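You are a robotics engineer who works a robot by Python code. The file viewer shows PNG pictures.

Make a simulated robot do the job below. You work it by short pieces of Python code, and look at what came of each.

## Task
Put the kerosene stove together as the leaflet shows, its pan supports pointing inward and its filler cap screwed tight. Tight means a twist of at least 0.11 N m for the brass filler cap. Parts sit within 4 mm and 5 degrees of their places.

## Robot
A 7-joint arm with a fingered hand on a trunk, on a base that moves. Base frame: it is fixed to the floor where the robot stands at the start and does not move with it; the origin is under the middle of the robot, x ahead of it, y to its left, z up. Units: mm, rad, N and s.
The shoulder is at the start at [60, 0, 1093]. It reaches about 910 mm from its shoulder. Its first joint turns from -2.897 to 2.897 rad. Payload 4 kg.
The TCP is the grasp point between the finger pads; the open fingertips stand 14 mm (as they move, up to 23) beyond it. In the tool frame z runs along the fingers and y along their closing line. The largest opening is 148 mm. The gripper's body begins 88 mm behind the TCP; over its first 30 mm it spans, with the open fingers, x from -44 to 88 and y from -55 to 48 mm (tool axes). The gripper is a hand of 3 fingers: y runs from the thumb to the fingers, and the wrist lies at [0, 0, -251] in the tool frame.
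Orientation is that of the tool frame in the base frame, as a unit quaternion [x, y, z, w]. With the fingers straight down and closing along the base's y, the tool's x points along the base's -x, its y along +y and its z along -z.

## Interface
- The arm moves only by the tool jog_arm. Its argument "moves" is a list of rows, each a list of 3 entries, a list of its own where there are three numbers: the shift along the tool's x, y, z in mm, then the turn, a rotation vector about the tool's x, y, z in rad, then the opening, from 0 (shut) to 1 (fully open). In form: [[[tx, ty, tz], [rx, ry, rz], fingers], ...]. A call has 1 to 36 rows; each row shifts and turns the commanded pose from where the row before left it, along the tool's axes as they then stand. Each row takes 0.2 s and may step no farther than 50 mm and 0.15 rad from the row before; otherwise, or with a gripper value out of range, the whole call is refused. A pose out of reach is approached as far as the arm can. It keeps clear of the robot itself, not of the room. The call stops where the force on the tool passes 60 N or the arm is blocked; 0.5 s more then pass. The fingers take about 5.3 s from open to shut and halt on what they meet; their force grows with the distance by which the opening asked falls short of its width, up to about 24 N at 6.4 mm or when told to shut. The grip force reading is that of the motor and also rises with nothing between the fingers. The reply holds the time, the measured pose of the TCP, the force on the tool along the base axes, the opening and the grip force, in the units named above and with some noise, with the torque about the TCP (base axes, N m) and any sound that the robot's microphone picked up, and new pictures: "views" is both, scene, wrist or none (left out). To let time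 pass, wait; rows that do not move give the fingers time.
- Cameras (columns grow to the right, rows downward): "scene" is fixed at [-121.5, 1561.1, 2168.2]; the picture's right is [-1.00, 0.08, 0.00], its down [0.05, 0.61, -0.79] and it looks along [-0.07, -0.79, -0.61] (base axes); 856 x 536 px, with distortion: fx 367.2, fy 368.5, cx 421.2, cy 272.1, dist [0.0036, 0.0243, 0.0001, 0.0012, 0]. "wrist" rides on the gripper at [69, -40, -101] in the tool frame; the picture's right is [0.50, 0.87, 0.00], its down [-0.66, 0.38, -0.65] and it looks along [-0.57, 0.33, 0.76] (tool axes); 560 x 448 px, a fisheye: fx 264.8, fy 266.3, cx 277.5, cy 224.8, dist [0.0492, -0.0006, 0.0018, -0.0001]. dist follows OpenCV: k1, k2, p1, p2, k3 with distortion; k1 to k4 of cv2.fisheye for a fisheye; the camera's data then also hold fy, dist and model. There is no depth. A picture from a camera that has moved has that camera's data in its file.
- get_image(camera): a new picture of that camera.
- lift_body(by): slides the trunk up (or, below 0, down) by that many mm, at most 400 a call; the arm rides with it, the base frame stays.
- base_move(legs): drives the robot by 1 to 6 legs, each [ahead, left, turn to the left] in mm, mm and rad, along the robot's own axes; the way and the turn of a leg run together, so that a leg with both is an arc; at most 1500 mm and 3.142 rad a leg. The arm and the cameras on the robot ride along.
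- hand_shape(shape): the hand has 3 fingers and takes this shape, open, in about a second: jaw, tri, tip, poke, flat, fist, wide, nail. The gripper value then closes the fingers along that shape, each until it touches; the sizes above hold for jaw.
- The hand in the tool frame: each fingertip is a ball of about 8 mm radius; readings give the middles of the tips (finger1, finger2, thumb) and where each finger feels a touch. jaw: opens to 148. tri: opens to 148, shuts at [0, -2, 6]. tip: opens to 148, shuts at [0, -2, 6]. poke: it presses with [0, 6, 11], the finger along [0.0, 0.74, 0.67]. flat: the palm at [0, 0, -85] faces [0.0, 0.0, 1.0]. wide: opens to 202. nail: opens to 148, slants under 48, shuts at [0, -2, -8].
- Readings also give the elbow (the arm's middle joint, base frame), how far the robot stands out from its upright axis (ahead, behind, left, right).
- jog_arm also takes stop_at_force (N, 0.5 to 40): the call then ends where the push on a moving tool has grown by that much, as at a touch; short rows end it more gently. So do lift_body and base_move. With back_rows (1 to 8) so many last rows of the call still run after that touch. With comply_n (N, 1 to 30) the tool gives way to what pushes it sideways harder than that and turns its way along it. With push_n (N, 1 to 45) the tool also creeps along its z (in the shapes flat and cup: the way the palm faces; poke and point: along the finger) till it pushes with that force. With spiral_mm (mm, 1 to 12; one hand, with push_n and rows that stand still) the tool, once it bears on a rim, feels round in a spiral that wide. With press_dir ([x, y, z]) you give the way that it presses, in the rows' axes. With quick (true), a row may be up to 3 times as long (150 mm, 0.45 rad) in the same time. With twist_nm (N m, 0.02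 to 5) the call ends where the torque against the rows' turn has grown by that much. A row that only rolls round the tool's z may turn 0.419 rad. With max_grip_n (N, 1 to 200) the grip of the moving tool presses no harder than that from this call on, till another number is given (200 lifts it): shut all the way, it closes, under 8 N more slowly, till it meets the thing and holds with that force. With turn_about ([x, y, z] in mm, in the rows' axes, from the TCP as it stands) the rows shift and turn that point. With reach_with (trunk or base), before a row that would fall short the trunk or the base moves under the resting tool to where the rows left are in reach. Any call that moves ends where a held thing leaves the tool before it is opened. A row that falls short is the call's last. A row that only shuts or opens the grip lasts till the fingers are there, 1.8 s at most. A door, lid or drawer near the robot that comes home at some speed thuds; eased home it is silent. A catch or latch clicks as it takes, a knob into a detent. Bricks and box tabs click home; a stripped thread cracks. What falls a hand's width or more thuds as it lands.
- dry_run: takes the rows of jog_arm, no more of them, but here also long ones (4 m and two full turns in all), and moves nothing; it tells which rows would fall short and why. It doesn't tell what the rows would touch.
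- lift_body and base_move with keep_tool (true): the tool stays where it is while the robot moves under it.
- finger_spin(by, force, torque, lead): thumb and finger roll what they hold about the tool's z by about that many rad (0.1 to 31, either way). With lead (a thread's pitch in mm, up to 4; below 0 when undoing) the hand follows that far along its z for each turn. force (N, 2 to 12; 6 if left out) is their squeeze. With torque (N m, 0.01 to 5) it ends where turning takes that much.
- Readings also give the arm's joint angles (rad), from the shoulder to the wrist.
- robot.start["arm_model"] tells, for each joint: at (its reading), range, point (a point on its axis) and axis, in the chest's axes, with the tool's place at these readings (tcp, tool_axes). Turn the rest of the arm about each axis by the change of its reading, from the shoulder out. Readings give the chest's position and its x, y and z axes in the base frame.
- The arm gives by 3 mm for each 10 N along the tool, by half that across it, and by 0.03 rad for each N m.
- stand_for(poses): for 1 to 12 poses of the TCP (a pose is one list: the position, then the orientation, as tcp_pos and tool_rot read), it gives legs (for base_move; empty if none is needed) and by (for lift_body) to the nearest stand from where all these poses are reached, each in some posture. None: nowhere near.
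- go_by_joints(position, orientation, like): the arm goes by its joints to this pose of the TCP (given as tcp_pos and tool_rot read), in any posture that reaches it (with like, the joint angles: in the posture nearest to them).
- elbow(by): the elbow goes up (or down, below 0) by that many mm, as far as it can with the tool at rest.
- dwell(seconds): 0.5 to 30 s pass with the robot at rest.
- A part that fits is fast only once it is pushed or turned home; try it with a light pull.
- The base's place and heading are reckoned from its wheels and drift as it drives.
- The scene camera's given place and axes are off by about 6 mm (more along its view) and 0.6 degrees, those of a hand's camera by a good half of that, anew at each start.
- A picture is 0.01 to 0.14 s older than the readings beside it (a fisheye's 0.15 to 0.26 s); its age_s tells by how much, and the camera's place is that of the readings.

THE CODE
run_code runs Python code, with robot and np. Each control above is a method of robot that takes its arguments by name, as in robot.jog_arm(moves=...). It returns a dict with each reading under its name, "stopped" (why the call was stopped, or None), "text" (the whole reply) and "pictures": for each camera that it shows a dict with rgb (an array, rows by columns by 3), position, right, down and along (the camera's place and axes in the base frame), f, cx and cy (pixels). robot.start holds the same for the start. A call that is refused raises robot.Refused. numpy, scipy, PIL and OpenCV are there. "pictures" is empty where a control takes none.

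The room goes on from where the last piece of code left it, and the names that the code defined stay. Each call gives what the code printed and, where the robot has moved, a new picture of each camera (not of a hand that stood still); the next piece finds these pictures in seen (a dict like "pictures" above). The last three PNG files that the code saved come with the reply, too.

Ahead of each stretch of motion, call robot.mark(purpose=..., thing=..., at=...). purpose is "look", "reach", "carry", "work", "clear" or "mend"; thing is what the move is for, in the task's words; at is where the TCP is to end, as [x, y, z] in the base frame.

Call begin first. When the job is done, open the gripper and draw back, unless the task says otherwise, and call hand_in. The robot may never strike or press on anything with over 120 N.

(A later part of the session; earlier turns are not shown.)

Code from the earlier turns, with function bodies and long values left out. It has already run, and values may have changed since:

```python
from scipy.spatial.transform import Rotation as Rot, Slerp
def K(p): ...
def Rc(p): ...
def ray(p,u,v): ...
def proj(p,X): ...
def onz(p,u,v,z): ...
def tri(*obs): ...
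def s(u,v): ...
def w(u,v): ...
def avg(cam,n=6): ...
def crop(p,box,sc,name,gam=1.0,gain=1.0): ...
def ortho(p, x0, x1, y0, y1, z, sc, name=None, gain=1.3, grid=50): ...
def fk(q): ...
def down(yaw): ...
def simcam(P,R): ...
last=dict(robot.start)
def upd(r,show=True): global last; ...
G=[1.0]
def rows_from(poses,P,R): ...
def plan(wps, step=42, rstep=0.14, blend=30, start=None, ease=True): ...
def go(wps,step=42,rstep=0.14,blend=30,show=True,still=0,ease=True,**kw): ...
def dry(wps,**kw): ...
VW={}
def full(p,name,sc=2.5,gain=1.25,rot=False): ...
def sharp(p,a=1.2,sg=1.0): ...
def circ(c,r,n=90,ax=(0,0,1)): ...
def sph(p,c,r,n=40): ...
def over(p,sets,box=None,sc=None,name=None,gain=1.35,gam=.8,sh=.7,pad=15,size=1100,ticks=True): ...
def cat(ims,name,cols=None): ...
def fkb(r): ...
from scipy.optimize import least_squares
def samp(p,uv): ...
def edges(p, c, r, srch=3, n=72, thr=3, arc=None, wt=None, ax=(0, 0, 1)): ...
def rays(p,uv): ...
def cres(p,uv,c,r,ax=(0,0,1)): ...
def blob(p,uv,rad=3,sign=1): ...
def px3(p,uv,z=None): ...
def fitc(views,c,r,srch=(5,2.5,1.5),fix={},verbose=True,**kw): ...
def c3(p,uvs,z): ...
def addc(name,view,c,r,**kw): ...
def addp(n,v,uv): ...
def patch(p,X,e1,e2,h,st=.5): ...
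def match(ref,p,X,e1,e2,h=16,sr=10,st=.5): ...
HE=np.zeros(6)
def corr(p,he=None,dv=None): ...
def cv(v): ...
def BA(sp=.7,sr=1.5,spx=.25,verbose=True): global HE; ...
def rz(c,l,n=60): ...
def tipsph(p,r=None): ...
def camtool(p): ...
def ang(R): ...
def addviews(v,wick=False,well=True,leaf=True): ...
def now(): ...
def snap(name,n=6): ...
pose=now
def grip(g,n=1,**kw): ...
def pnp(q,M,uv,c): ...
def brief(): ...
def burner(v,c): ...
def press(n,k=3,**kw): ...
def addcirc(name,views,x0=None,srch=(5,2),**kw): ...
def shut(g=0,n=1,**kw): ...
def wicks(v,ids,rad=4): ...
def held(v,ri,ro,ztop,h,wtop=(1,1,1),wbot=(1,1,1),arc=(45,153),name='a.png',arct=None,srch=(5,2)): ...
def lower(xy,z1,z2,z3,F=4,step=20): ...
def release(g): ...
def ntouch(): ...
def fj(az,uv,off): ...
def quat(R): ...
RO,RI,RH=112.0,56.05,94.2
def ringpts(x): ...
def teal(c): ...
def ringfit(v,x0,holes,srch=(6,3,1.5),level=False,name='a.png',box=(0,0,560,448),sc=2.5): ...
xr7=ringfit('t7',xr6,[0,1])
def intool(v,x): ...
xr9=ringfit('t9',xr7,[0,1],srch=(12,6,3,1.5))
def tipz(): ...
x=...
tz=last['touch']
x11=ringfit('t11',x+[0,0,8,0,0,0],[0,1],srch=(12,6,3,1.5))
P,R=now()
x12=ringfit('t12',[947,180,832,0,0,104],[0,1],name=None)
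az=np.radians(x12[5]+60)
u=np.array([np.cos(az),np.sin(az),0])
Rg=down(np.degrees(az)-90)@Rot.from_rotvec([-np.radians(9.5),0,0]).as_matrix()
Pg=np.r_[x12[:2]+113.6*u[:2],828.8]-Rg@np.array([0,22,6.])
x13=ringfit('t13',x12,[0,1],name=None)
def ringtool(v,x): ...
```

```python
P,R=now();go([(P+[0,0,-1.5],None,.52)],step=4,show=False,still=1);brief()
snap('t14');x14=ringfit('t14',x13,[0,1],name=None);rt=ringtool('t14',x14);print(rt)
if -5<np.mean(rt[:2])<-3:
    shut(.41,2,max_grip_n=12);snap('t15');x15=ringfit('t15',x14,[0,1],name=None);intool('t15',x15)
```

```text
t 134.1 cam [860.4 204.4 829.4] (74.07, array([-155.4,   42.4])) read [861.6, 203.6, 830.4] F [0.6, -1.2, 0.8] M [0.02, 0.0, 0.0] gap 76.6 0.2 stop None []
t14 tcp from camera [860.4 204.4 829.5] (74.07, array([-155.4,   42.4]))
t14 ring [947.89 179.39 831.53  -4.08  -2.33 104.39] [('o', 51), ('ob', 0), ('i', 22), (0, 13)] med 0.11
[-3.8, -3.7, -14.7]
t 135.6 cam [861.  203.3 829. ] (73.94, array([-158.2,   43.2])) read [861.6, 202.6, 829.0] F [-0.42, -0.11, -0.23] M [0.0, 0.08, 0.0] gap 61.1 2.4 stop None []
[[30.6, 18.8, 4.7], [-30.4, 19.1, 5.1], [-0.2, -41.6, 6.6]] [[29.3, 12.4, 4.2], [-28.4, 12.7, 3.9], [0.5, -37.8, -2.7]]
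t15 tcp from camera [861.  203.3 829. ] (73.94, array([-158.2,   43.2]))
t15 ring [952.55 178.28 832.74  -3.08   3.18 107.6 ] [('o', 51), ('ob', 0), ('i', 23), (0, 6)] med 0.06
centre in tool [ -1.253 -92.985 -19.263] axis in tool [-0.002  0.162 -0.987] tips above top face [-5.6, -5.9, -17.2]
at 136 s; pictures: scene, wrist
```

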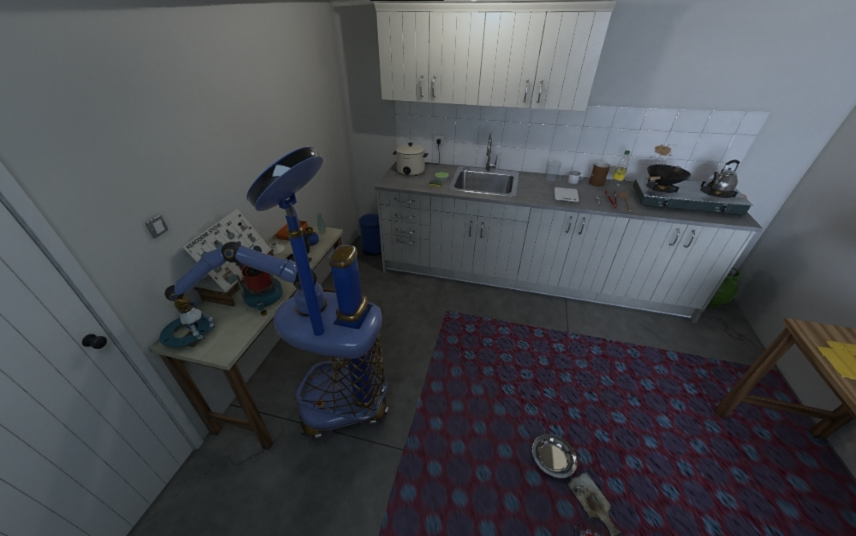

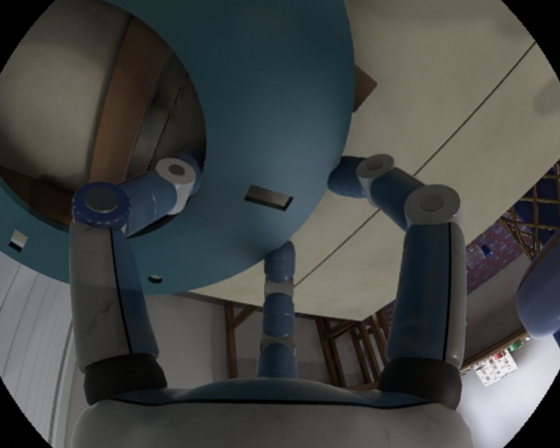

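```python
shut(.38,2,max_grip_n=16);snap('t16');x16=ringfit('t16',x15,[0,1],name=None);intool('t16',x16)
tz=last['touch']
if ntouch()==3 and all(0.5<t[2]<9 for t in tz[:2]) and last['grip_force']>9:
    robot.mark(purpose='carry',thing='top ring',at=[627,9,1008])
    P,R=now();go([(P+[0,0,12],R@Rot.from_rotvec([np.radians(2),0,0]).as_matrix(),None)],step=5,show=False,still=3);brief();print(last['fingertips'],last.get('touch'))
    snap('t17');x17=ringfit('t17',x16+[0,0,12,0,0,0],[0,1],srch=(12,6,3,1.5));intool('t17',x17)
```

```text
t 136.7 cam [861.3 203.4 829.2] (73.95, array([-159.2,   42.8])) read [861.9, 202.7, 829.2] F [0.16, -0.12, -0.15] M [0.04, 0.03, -0.02] gap 38.6 2.4 stop None []
[[16.7, 11.5, 2.9], [-17.1, 10.8, 2.5], [0.2, -24.9, 4.0]] [[35.1, 15.1, -25.7], None, [0.1, -34.5, -25.4]]
t16 tcp from camera [861.3 203.4 829.2] (73.95, array([-159.2,   42.8]))
t16 ring [952.55 178.28 832.74  -3.08   3.18 107.6 ] [('o', 0), ('ob', 0), ('i', 0)] med 0.0
centre in tool [ -1.001 -92.759 -19.096] axis in tool [-0.001  0.163 -0.987] tips above top face [-4.8, -4.4, -11.8]
at 137 s; pictures: scene, wrist
```

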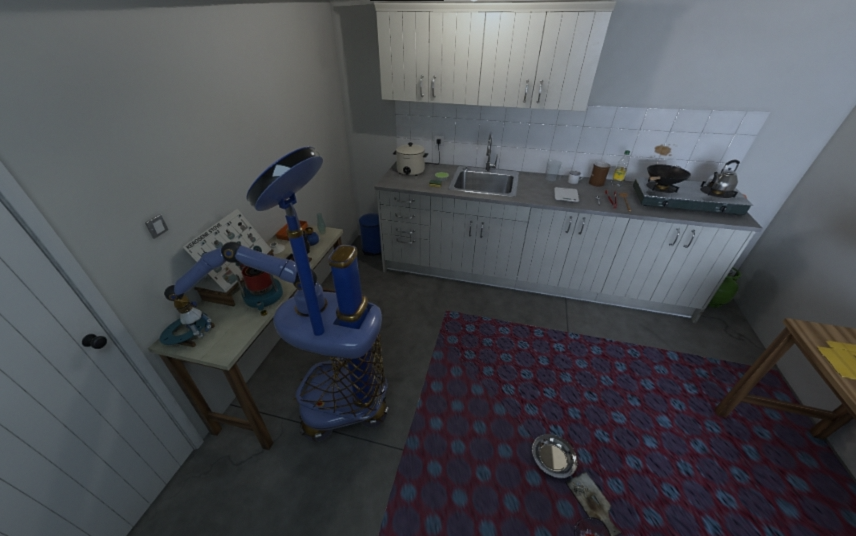

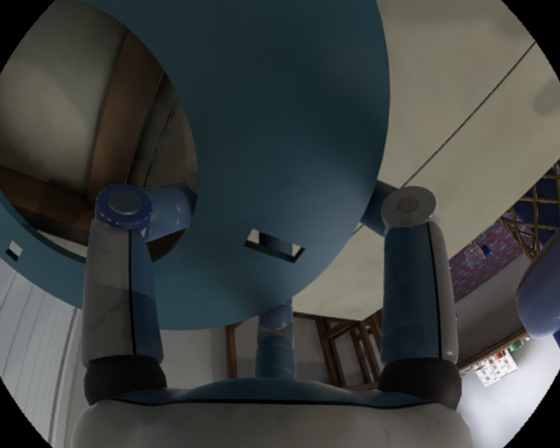

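```python
print(last['force'])
upd(robot.dwell(seconds=1));snap('t18')
q=cv('t18');P,R=q['P'],q['R']
x0=np.r_[P+R@np.array([0,-92,-30]),45,160,106]
x18=ringfit('t18',x0,[],srch=(25,12,6,3,1.5));intool('t18',x18)
cat([ortho(cv(v),820,1080,50,310,z,2.4,None,2.2,50) for v,z in(('t8',827),('t5',827),('t15',827),('t18',827))],'b.png',2)
```

```text
[0.4, -0.2, 0.1]
t: 137.7
tcp_pos: [861.8, 202.7, 829.1]
tool_rot: [-0.6, 0.795, 0.066, -0.051]
force: [-0.3, -0.1, -0.9]
mean force: [0.36, -0.18, 0.09]
ft_torque: [0.03, 0.06, -0.03]
finger_gap: 39.8
grip_force: 0.6
shape: jaw
fingertips: [[22.0, 12.8, 4.9], [-21.8, 13.4, 4.4], [-0.1, -26.6, 5.5]]
touch: [-, -, [-0.1, -34.3, -22.4]]
joint angles: [-0.099, 1.07, 0.531, 1.222, -0.449, 1.129, -2.545]
chest position: [264.8, 179.0, 1093.3]
--
t18 tcp from camera [860.1 203.6 829.6] (74.05, array([-161.8,   43.4]))
t18 ring [951.08 178.99 844.24  49.38 153.39 106.  ] [('o', 48), ('ob', 0), ('i', 27)] med 0.1
a.png (0, 0, 560, 448) 2.5
centre in tool [ -1.237 -90.482 -30.181] axis in tool [ 0.008  0.007 -1.   ] tips above top face [-34.1, -34.0, -35.2]
at 138 s; pictures: scene, wrist, a.png, b.png
```

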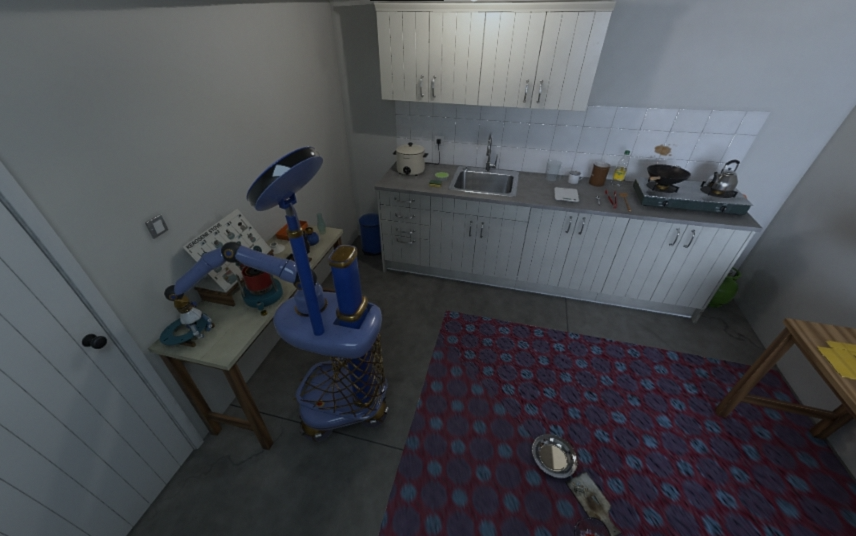

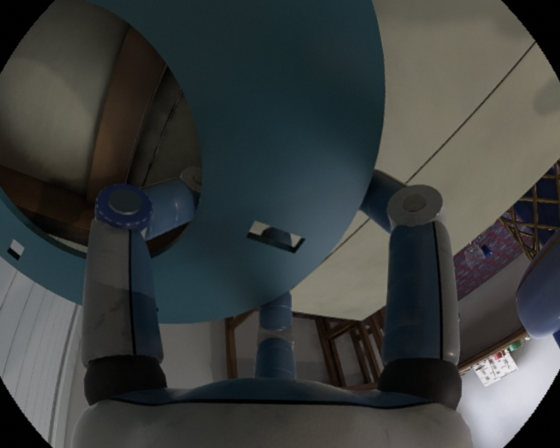

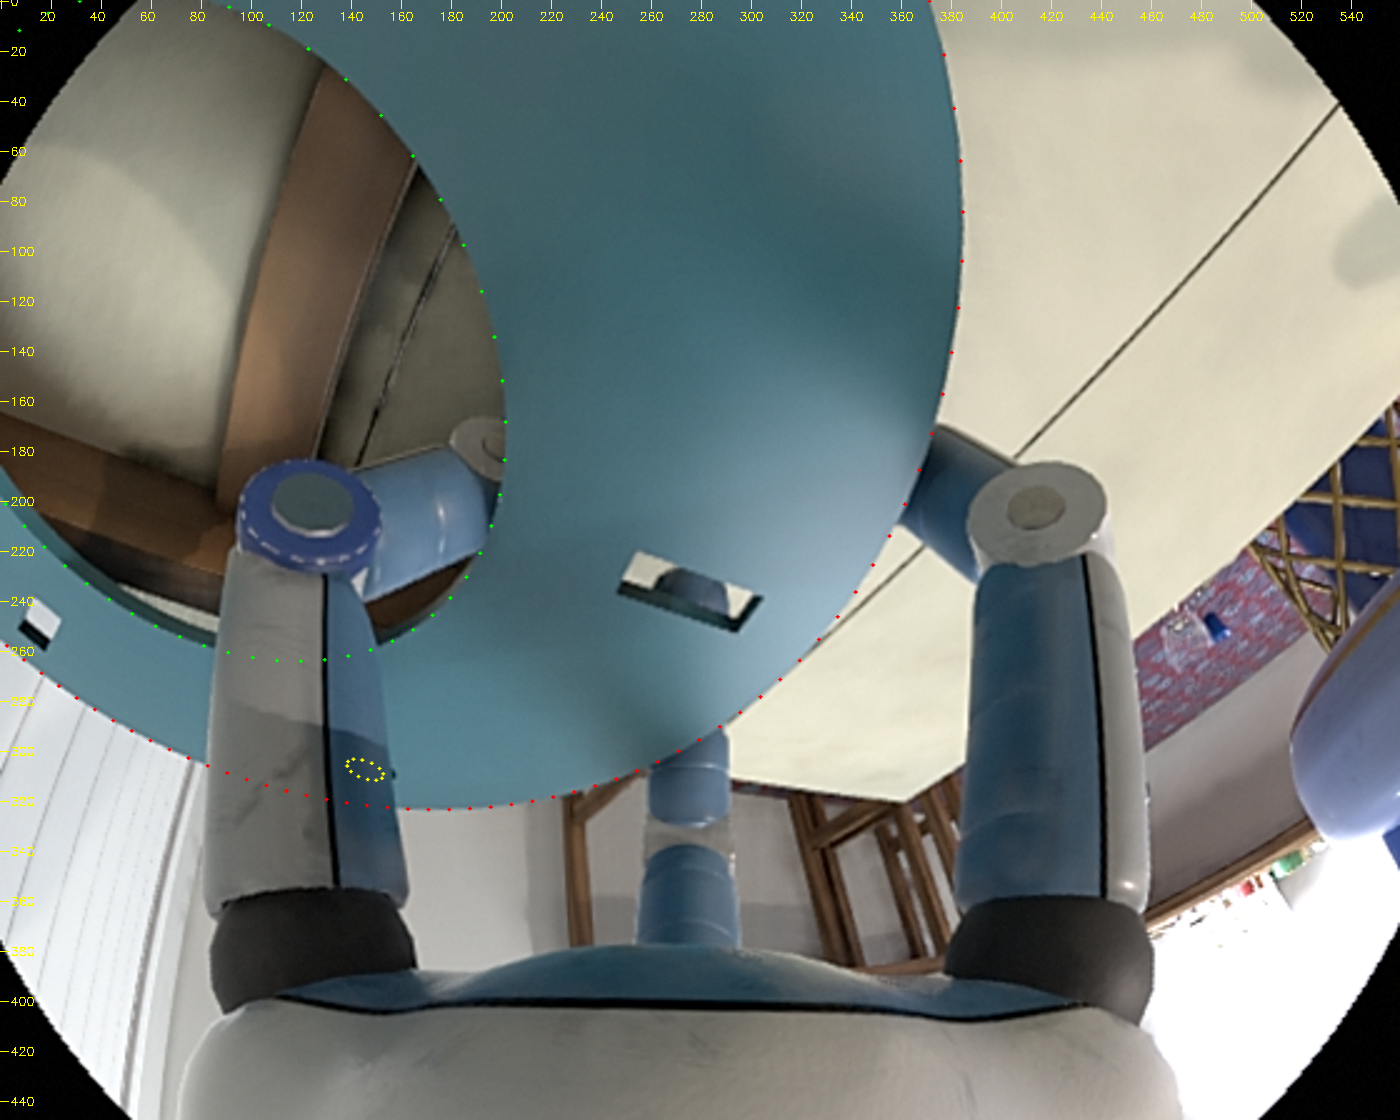

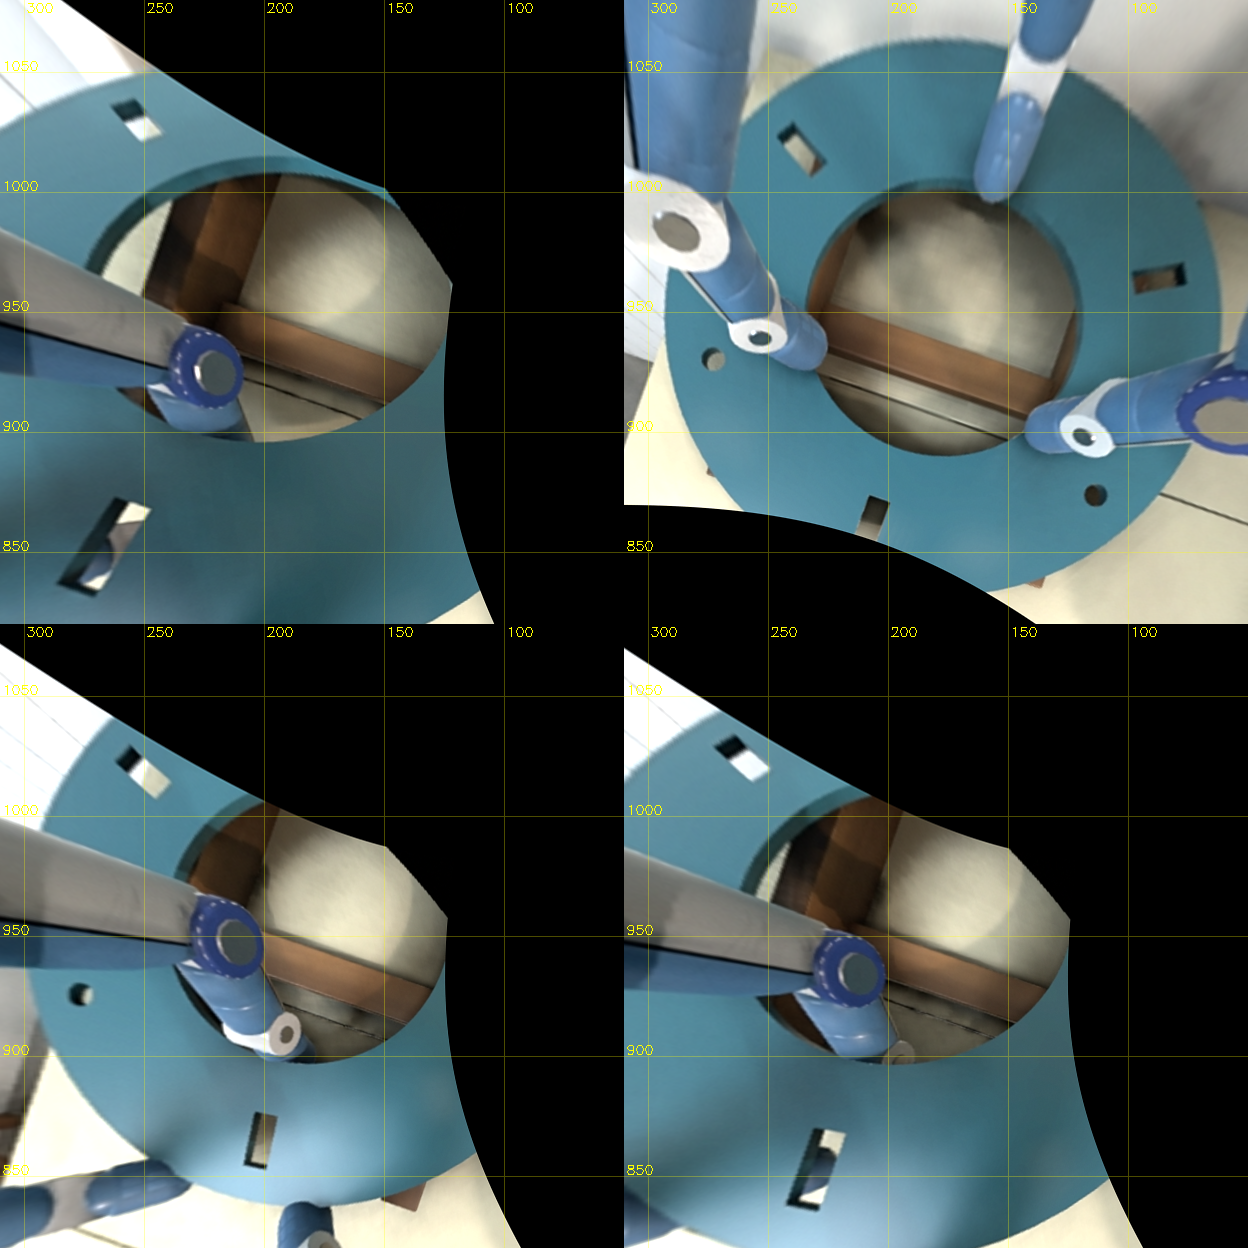

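```python
robot.mark(purpose='mend',thing='top ring',at=[861,203,832])
rows=[[[0,0,0],[0,0,0],g] for g in (.46,.56,.56)]
G[0]=.56;upd(robot.jog_arm(moves=rows),False);brief();snap('t19')
x19=ringfit('t19',x15-[0,0,1,0,0,0],[0,1],srch=(12,6,3,1.5),name=None);intool('t19',x19)
az=np.radians(x19[5]+60);u=np.array([np.cos(az),np.sin(az),0])
Rg=down(np.degrees(az)-90)@Rot.from_rotvec([-np.radians(3.3),0,0]).as_matrix()
Pg=np.r_[x19[:2]+113.0*u[:2],x19[2]-4.5]-Rg@np.array([0,20,5.2]);print(Pg)
go([(Pg,Rg,.54)],step=4,rstep=.06,show=False,still=2);brief()
snap('t20');x20=ringfit('t20',x19,[0,1]);intool('t20',x20);print(ringtool('t20',x20))
```

```text
t 139.5 cam [860.6 203.7 829.9] (74.11, array([-158.3,   41.8])) read [860.9, 202.7, 829.5] F [-0.01, -0.04, -0.56] M [-0.01, -0.01, -0.01] gap 81.6 0.0 stop None []
t19 tcp from camera [860.6 203.6 829.9] (74.11, array([-158.3,   41.8]))
t19 ring [950.43 179.44 832.12  -5.79  -2.16 108.32] [('o', 54), ('ob', 0), ('i', 22), (0, 12)] med 0.13
centre in tool [ -1.262 -91.383 -17.424] axis in tool [-0.002  0.167 -0.986] tips above top face [-3.9, -3.4, -15.6]
[859.621 198.214 831.664]
t 140.8 cam [859.5 198.  832.1] (78.48, array([-57.6,  12.6])) read [860.2, 199.0, 832.1] F [0.26, 0.19, 0.22] M [0.01, 0.01, 0.03] gap 80.7 0.2 stop None []
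t20 tcp from camera [859.6 198.1 832.1] (78.48, array([-57.6,  12.6]))
t20 ring [950.18 177.66 831.99  -5.82  -0.73 108.27] [('o', 58), ('ob', 0), ('i', 23), (0, 12)] med 0.1
a.png (0, 0, 560, 448) 2.5
centre in tool [  1.885 -92.707  -5.363] axis in tool [-0.006  0.061 -0.998] tips above top face [-4.1, -4.2, -8.3]
[-4.0, -3.5, -8.2]
at 141 s; pictures: scene, wrist, a.png
```

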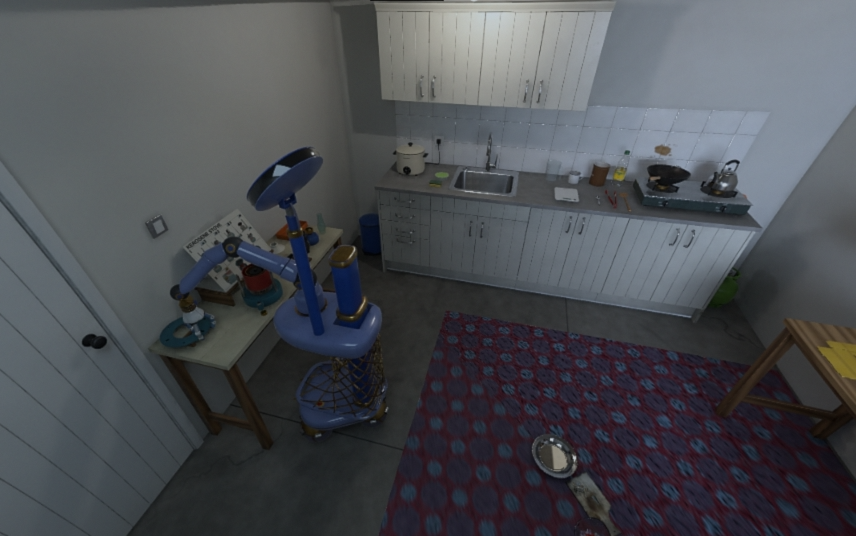

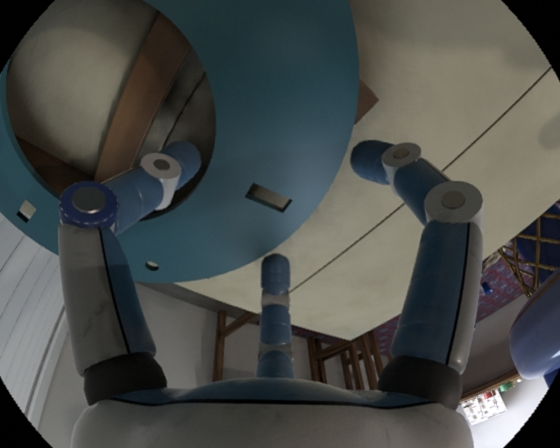

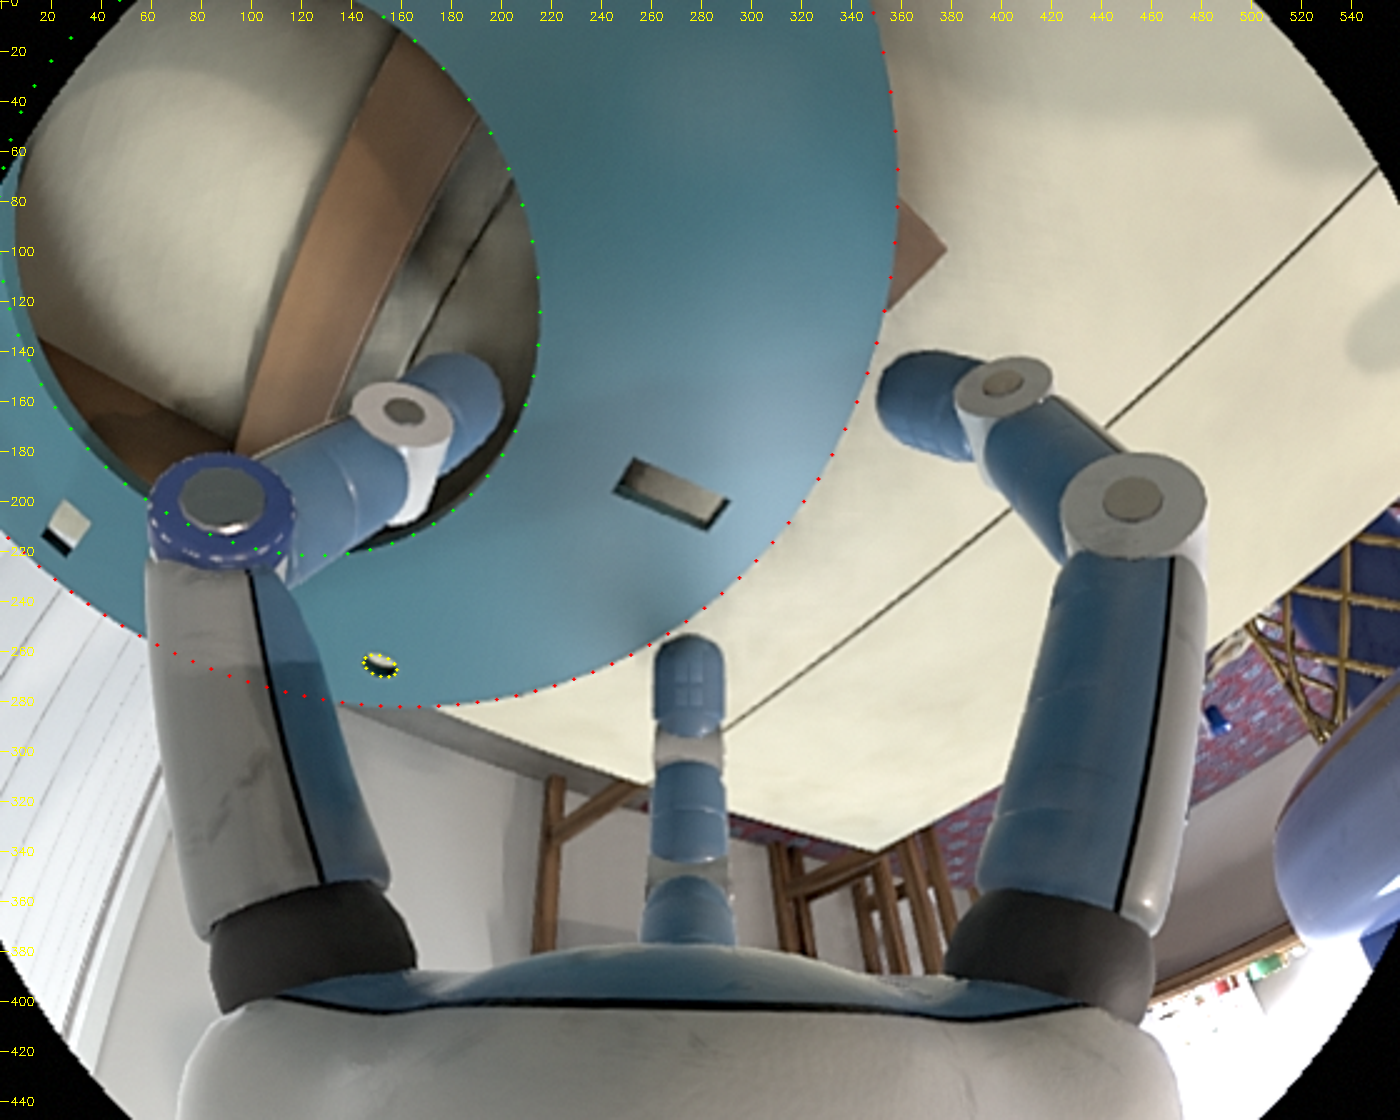

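```python
def sq():
    t=last.get('touch') or [];f=last['fingertips']
    return ntouch()==3 and all(-2.5<t[i][2]-f[i][2]<9 for i in(0,1))
xx=x20
for g,m in[(.44,12),(.39,17),(.35,22)]:
    shut(g,1,max_grip_n=m);snap('t21');xx=ringfit('t21',xx,[0,1],name=None);intool('t21',xx)
    if not sq(): break
```

```text
t 142.1 cam [858.5 199.4 831.5] (78.31, array([-59.3,  14.8])) read [860.0, 197.9, 830.3] F [0.39, -0.29, -0.05] M [0.05, 0.04, -0.04] gap 64.0 3.7 stop None []
[[29.9, 20.0, 5.6], [-30.6, 19.5, 4.8], [-0.2, -41.1, 6.2]] [[29.0, 14.7, 4.2], [-28.3, 14.6, 4.9], [-0.4, -37.5, 3.0]]
t21 tcp from camera [858.6 199.3 831.5] (78.31, array([-59.3,  14.8]))
t21 ring [949.81 179.61 832.77  -2.62   2.36 109.68] [('o', 52), ('ob', 0), ('i', 25), (0, 12)] med 0.09
centre in tool [  0.796 -93.103  -6.991] axis in tool [-0.006  0.059 -0.998] tips above top face [-6.0, -4.9, -10.1]
t 143.0 cam [858.5 199.4 831.4] (78.35, array([-60.5,  15.8])) read [860.0, 198.0, 830.3] F [-0.14, -0.16, 0.02] M [0.02, 0.12, -0.05] gap 62.2 15.4 stop None []
[[27.2, 17.8, 5.3], [-28.0, 18.9, 5.5], [0.0, -42.5, 6.5]] [[26.3, 12.8, 4.7], [-26.1, 14.7, 3.7], [0.3, -39.0, 2.8]]
t21 tcp from camera [858.5 199.4 831.4] (78.35, array([-60.5,  15.8]))
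t21 ring [951.76 181.62 832.75  -1.57   4.25 112.46] [('o', 50), ('ob', 0), ('i', 25), (0, 12)] med 0.12
centre in tool [ -1.458 -94.623  -7.291] axis in tool [-0.006  0.059 -0.998] tips above top face [-6.1, -6.0, -10.7]
t 143.8 cam [858.5 198.7 830.4] (78.33, array([-63.1,  14.7])) read [860.0, 198.0, 830.2] F [-0.28, -0.29, -0.1] M [0.08, 0.15, -0.05] gap 61.4 22.2 stop None []
[[26.9, 16.3, 4.0], [-27.1, 18.0, 4.4], [0.0, -42.5, 6.5]] [[25.6, 13.5, 4.5], [-25.7, 13.4, 4.3], [0.1, -38.3, 3.0]]
t21 tcp from camera [858.5 198.7 830.4] (78.33, array([-63.1,  14.7]))
t21 ring [952.26 180.93 831.86  -3.3    5.96 112.71] [('o', 51), ('ob', 0), ('i', 25), (0, 12)] med 0.11
centre in tool [ -1.614 -95.09   -7.664] axis in tool [-0.006  0.06  -0.998] tips above top face [-5.2, -5.1, -11.0]
at 144 s; pictures: scene, wrist
```

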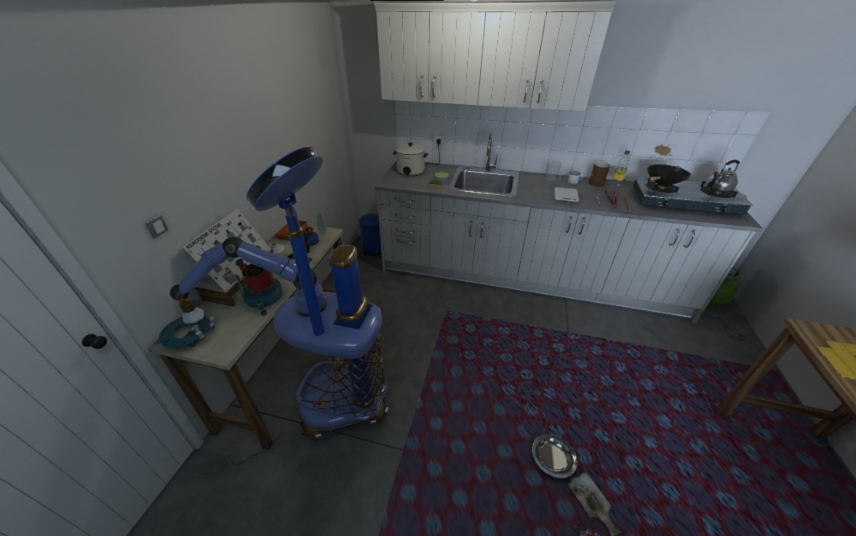

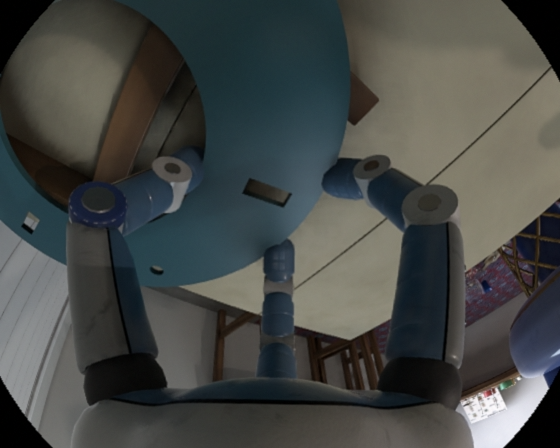

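```python
robot.mark(purpose='carry',thing='top ring',at=[632,11,1008])
P,R=now();go([(P+[0,0,15],None,None)],step=6,show=False,still=3);brief();print(last['fingertips'],last.get('touch'))
snap('t22');x22=ringfit('t22',xx+[0,0,12,0,0,0],[0,1],srch=(12,6,3,1.5));intool('t22',x22)
```

```text
t 145.5 cam [859.5 198.3 847. ] (78.43, array([-66.8,  14.2])) read [859.3, 198.0, 846.1] F [-0.07, 0.34, -2.93] M [0.04, 0.26, -0.01] gap 63.1 22.2 stop None []
[[27.9, 14.7, 4.1], [-26.6, 16.3, 3.9], [-0.2, -44.5, 6.2]] [[27.2, 11.7, 4.4], [-25.4, 11.9, 3.7], [0.0, -40.1, 4.3]]
t22 tcp from camera [859.5 198.3 846.9] (78.43, array([-66.8,  14.2]))
t22 ring [955.05 180.91 845.15   4.39  40.52 113.34] [('o', 53), ('ob', 0), ('i', 25), (0, 13)] med 0.09
a.png (0, 0, 560, 448) 2.5
centre in tool [ -2.158 -96.961  -4.833] axis in tool [-0.004  0.028 -1.   ] tips above top face [-6.0, -5.5, -9.6]
at 146 s; pictures: scene, wrist, a.png
```

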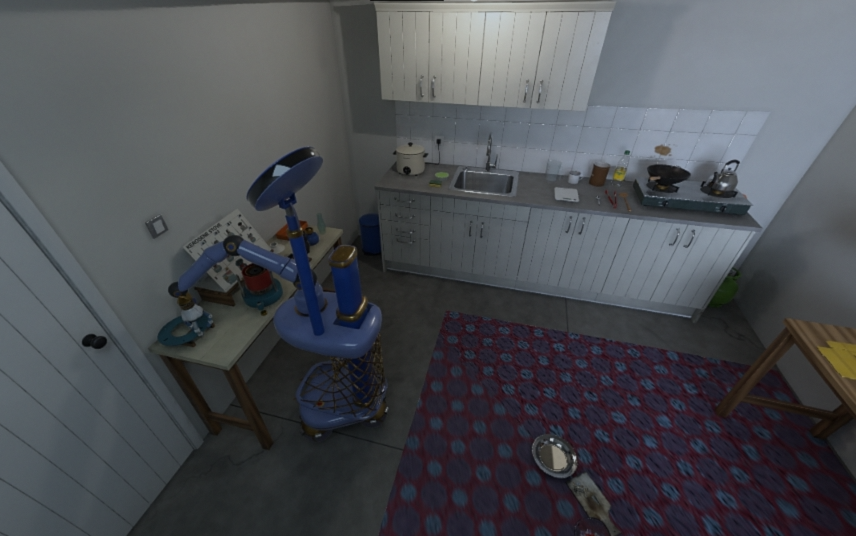

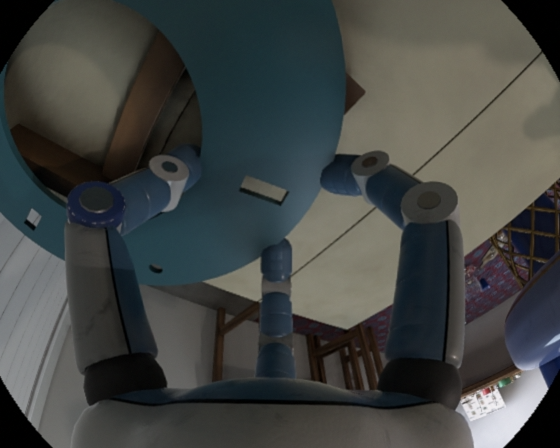

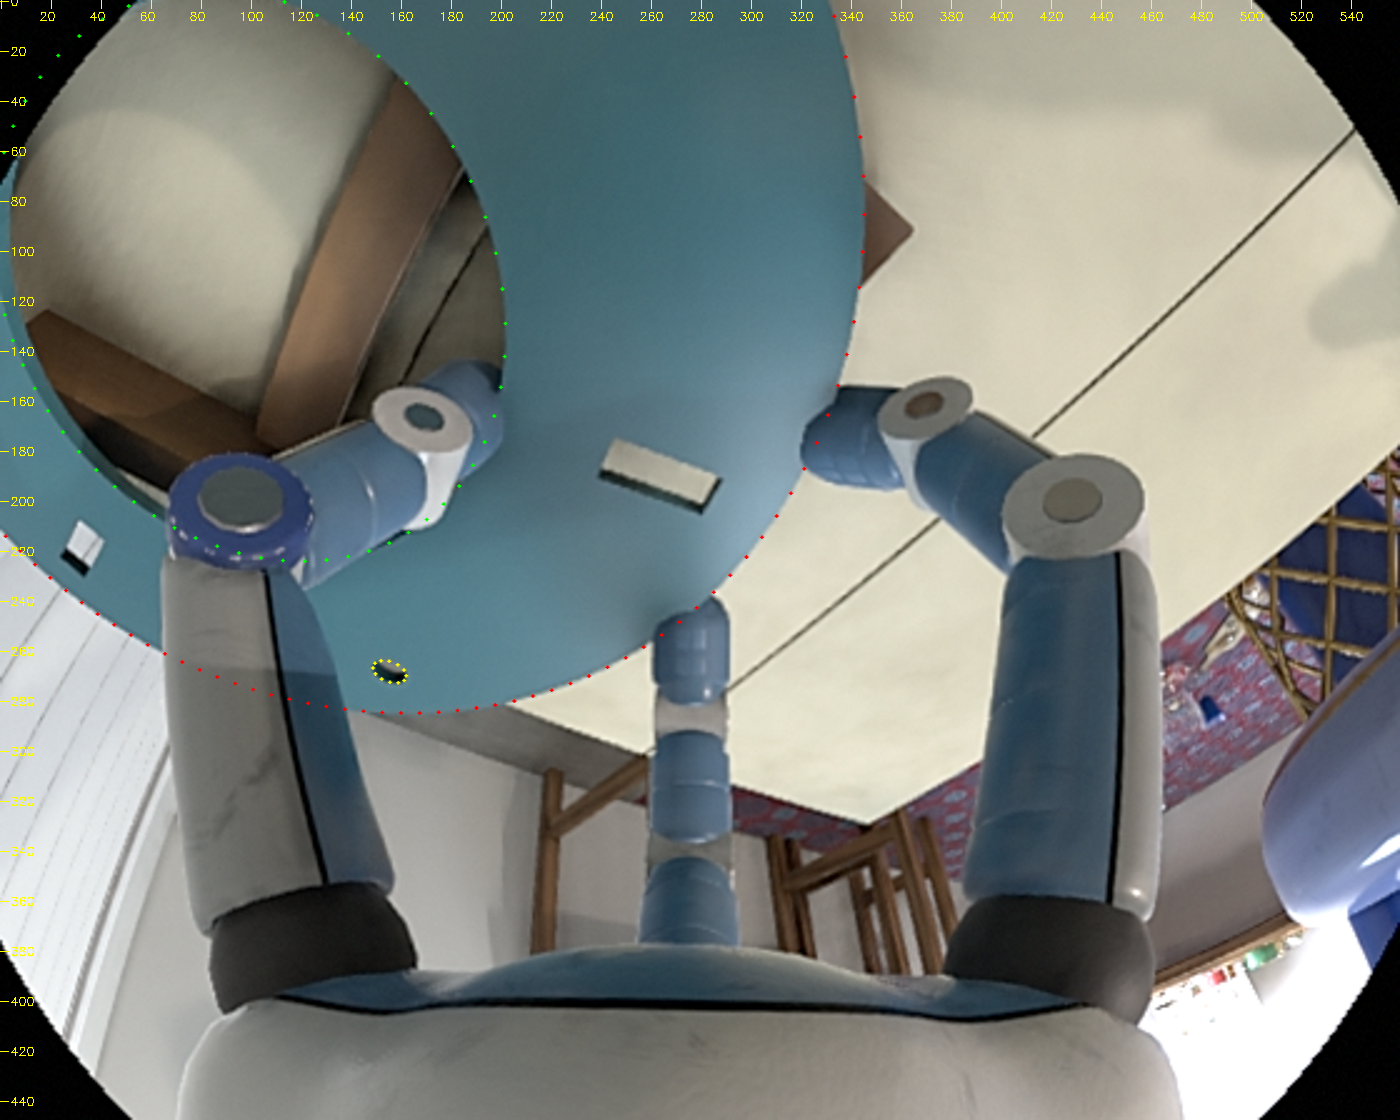

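```python
upd(robot.dwell(seconds=1.5),False);brief();print(last['fingertips'],last.get('touch'))
snap('t23');x23=ringfit('t23',x22,[0,1],name=None);intool('t23',x23)
```

```text
t 147.0 cam [859.5 198.3 846.9] (78.43, array([-66.8,  14.2])) read [859.3, 198.0, 846.0] F [-0.11, -0.2, -3.3] M [0.08, 0.28, 0.01] gap 63.3 22.1 stop None []
[[27.9, 14.7, 4.1], [-26.6, 16.3, 3.9], [-0.2, -44.5, 6.2]] [[27.1, 10.6, 4.4], [-25.5, 11.8, 3.3], [0.1, -40.8, 3.8]]
t23 tcp from camera [859.5 198.2 846.9] (78.43, array([-66.8,  14.2]))
t23 ring [955.13 180.94 845.1    5.2   41.41 113.36] [('o', 52), ('ob', 0), ('i', 25), (0, 13)] med 0.11
centre in tool [ -2.214 -97.041  -4.822] axis in tool [-0.004  0.027 -1.   ] tips above top face [-6.0, -5.6, -9.6]
at 147 s; pictures: scene, wrist
```

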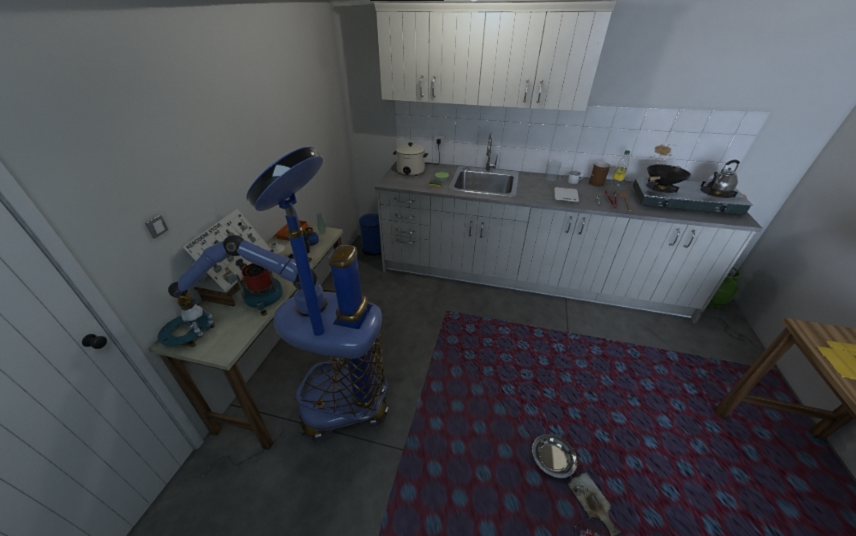

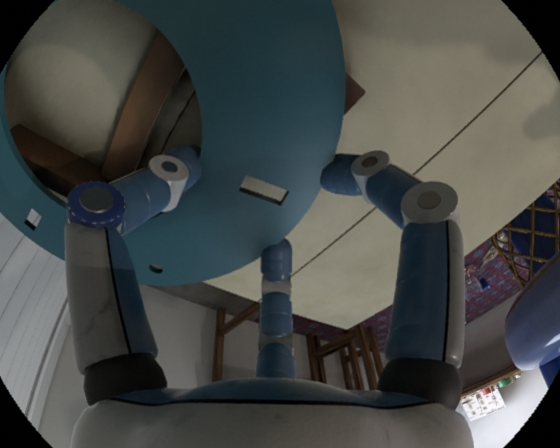

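```python
def rodedges(q,xy,z0,z1,srch=3,n=30,r=6.5):
    xy=np.array(xy[:2],float);d=xy-q['position'][:2];D=np.linalg.norm(d);d/=D;nn=np.array([-d[1],d[0]]);out=[]
    for sg in(1,-1):
        e=xy+sg*nn*r*np.sqrt(1-r*r/D/D)-d*r*r/D;A=proj(q,np.c_[np.tile(e,(n,1)),np.linspace(z0,z1,n)]);t=np.gradient(A,axis=0);m=np.c_[t[:,1],-t[:,0]];m/=np.linalg.norm(m,axis=1)[:,None]
        ss=np.arange(-srch,srch+.01,.1);l=[]
        for a,k in zip(A,m):
            if not(4<a[0]<555 and 4<a[1]<380) or np.hypot(a[0]-277.5,a[1]-224.8)>308: continue
            uv=a+np.outer(ss,k);g=np.linalg.norm(samp(q,uv+.5*k)-samp(q,uv-.5*k),axis=1);j=g.argmax()
            if 0<j<len(ss)-1 and g[j]>6:l.append(uv[j])
        out.append((sg,np.array(l).reshape(-1,2)))
    return out
def rodres(q,xy,E,r=6.5):
    d=np.array(xy[:2])-q['position'][:2];D=np.linalg.norm(d);a=np.arctan2(d[1],d[0]);R_=[]
    for sg,e in E:
        if len(e):
            b=a+sg*np.arcsin(r/D);R_.append(rays(q,e)@np.array([-np.sin(b),np.cos(b),0])*265)
    return np.concatenate(R_) if R_ else np.zeros(0)
def rodxy(c,az,R_=RH): return [np.array(c[:2])+R_*np.array([np.cos(np.radians(az+120*i)),np.sin(np.radians(az+120*i))]) for i in range(3)]
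vs=['o4','r4','r5','t0','r3'];D_={}
for v in vs:
    q=cv(v);xb1,Eb=fitc([q],[642.8,-82.9,991],45.5,srch=(4,1.5),wt=(1,0,0),fix={3:45.5},verbose=False)
    D_[v]=[Eb[0],xb1]
x=np.r_[0.3,-.5,40.3,94.2,6.5,np.concatenate([np.r_[np.array([642.8,-82.9,991])-D_[v][1][:3],0,0,0] for v in vs])]
BRN=np.array([642.8,-82.9,991.])
for s_ in(3,1.5):
    for j,v in enumerate(vs):
        q=corr(VW[v],HE,x[5+6*j:11+6*j]);D_[v]=D_[v][:2]+[[rodedges(q,p_,875,998,s_,r=x[4]) for p_ in rodxy(BRN[:2]+x[:2],x[2],x[3])]]
    def f(x):
        R_=[]
        for j,v in enumerate(vs):
            q=corr(VW[v],HE,x[5+6*j:11+6*j]);R_+=[cres(q,D_[v][0],BRN,45.5),x[8+6*j:11+6*j]*.15]+[rodres(q,p_,E,x[4]) for p_,E in zip(rodxy(BRN[:2]+x[:2],x[2],x[3]),D_[v][2])]
        return np.concatenate(R_)
    o=least_squares(f,x,loss='cauchy',f_scale=.3);x=o.x;print(x[:5],np.median(abs(o.fun)))
print(x[5:].reshape(-1,6));RODX=x[:5].copy()
cat([over(cv(v),[px3(cv(v),np.vstack([e for E in D_[v][2] for sg,e in E])),px3(cv(v),D_[v][0])],(40,0,500,350),1.6) for v in vs[:4]],'a.png',2)
```

```text
[ 1.334 -0.636 40.331 94.105  7.001] 0.16437737632198574
[ 1.245 -0.645 40.461 94.127  7.027] 0.14941269783238376
[[-0.328 -0.254 -0.907 -2.364 -0.029  3.047]
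 [ 0.281  0.031  0.216 -2.223 -0.009 -0.614]
 [-0.239  0.652  0.973 -0.62  -1.446 -4.053]
 [-0.365 -0.075  1.07   0.288 -6.037 -0.57 ]
 [ 0.151 -0.089  1.206  0.575  2.252  2.628]]
at 147 s; pictures: a.png
```

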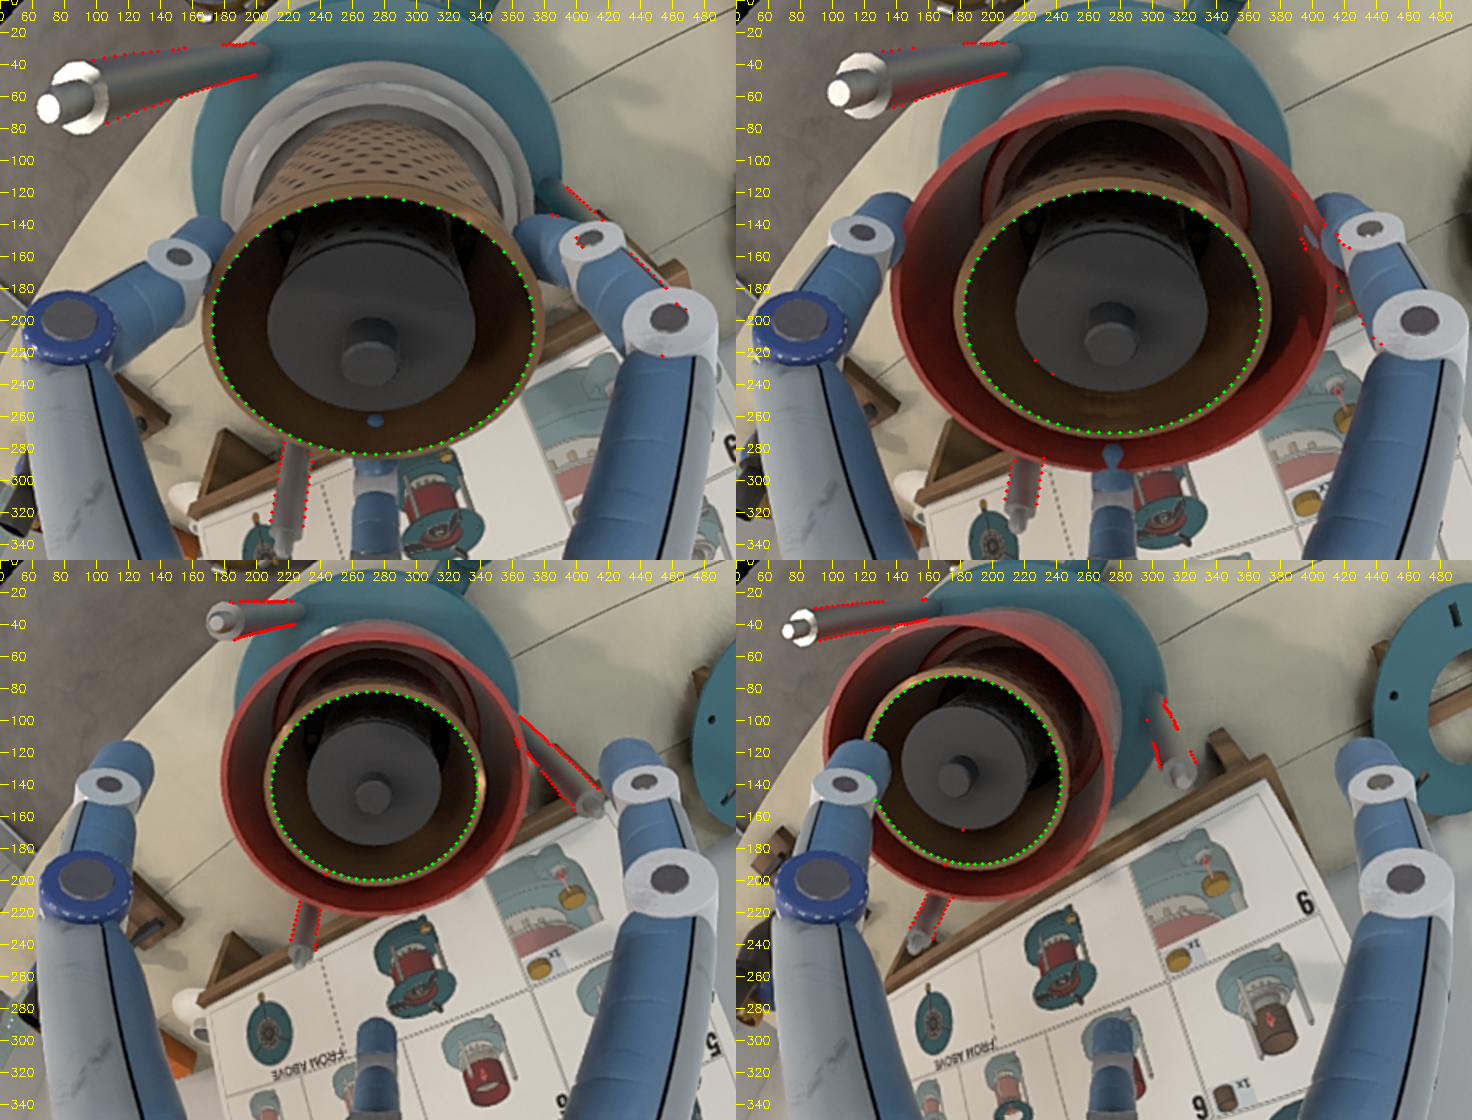

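```python
def ringrel(v,x,bias=.004):
    p=VW[v];ax,H,Rt=ringpts(x);Rr=Rt@Rot.from_euler('z',x[5],degrees=True).as_matrix()
    Rtl=Rot.from_rotvec([0,-bias,0]).as_matrix()@p['R'].T@Rr
    return p['R'].T@(x[:3]-p['P']),Rtl
def toolfor(rel,c,az,tilt=(0,0)):
    R=Rot.from_rotvec([tilt[0],tilt[1],0]).as_matrix()@Rot.from_euler('z',az,degrees=True).as_matrix()@rel[1].T
    return np.array(c,float)-R@rel[0],R
rel=ringrel('t23',x23);print(rel[1][:,2])
def smooth_rows(wps,n):
    rows,g=plan(wps,step=3,rstep=.012,blend=90,ease=False);P,R=pose();L=[(P,R)]
    for t_,r_,_ in rows:
        P=P+R@np.array(t_);R=R@Rot.from_rotvec(r_).as_matrix();L.append((P,R))
    wv=np.array([min(1,(i+1)/7,(n-i)/7) for i in range(n)]);xs=np.minimum(np.cumsum(wv)/wv.sum()*(len(L)-1),len(L)-1)
    sl=Slerp(np.arange(len(L)),Rot.from_matrix([l[1] for l in L]));Ps=np.array([l[0] for l in L])
    return rows_from([(np.array([np.interp(x,np.arange(len(L)),Ps[:,k]) for k in range(3)]),sl(x).as_matrix(),g) for x in xs],*L[0])
wp=[(*toolfor(rel,[950,183,930],112),None),(*toolfor(rel,[760,170,1050],75),None),(*toolfor(rel,[643.5,-83,1042],40.5),None)]
rows=smooth_rows(wp,32);print(max(np.linalg.norm(r[0]) for r in rows),robot.dry_run(moves=rows)['text'])
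upd(robot.jog_arm(moves=rows+[[[0,0,0],[0,0,0],G[0]]]*2),False);brief();print(last['fingertips'],last.get('touch'))
p=snap('u1');xu=ringfit('u1',np.r_[p['P']+p['R']@rel[0],0,0,40.5],[0,1]);intool('u1',xu)
```

```text
[ 0.     0.027 -1.   ]
20.104183183531234 every row is in reach
fingertips at the last pose, as now bent (base frame): [[601.0, 26.0, 1034.0], [655.0, 32.0, 1034.0], [634.0, -31.0, 1031.0]]
t 153.9 cam [ 629.9   14.8 1040.1] (5.53, array([ 8. , 26.7])) read [630.3, 14.1, 1038.8] F [0.18, -0.22, -3.17] M [0.28, 0.03, 0.0] gap 63.8 22.0 stop None []
[[27.9, 14.7, 4.1], [-26.6, 16.3, 3.9], [-0.2, -44.5, 6.2]] [[26.9, 10.3, 4.6], [-26.4, 12.0, 3.9], [-0.2, -41.1, 3.5]]
u1 tcp from camera [ 629.9   14.8 1040.1] (5.53, array([ 8. , 26.7]))
u1 ring [ 641.38  -81.74 1045.03  -22.32   -6.2    40.56] [('o', 60), ('ob', 0), ('i', 24), (0, 12)] med 0.15
a.png (0, 0, 560, 448) 2.5
centre in tool [ -2.236 -97.038  -7.419] axis in tool [-0.007  0.049 -0.999] tips above top face [-6.3, -5.6, -11.1]
at 154 s; pictures: scene, wrist, a.png
```

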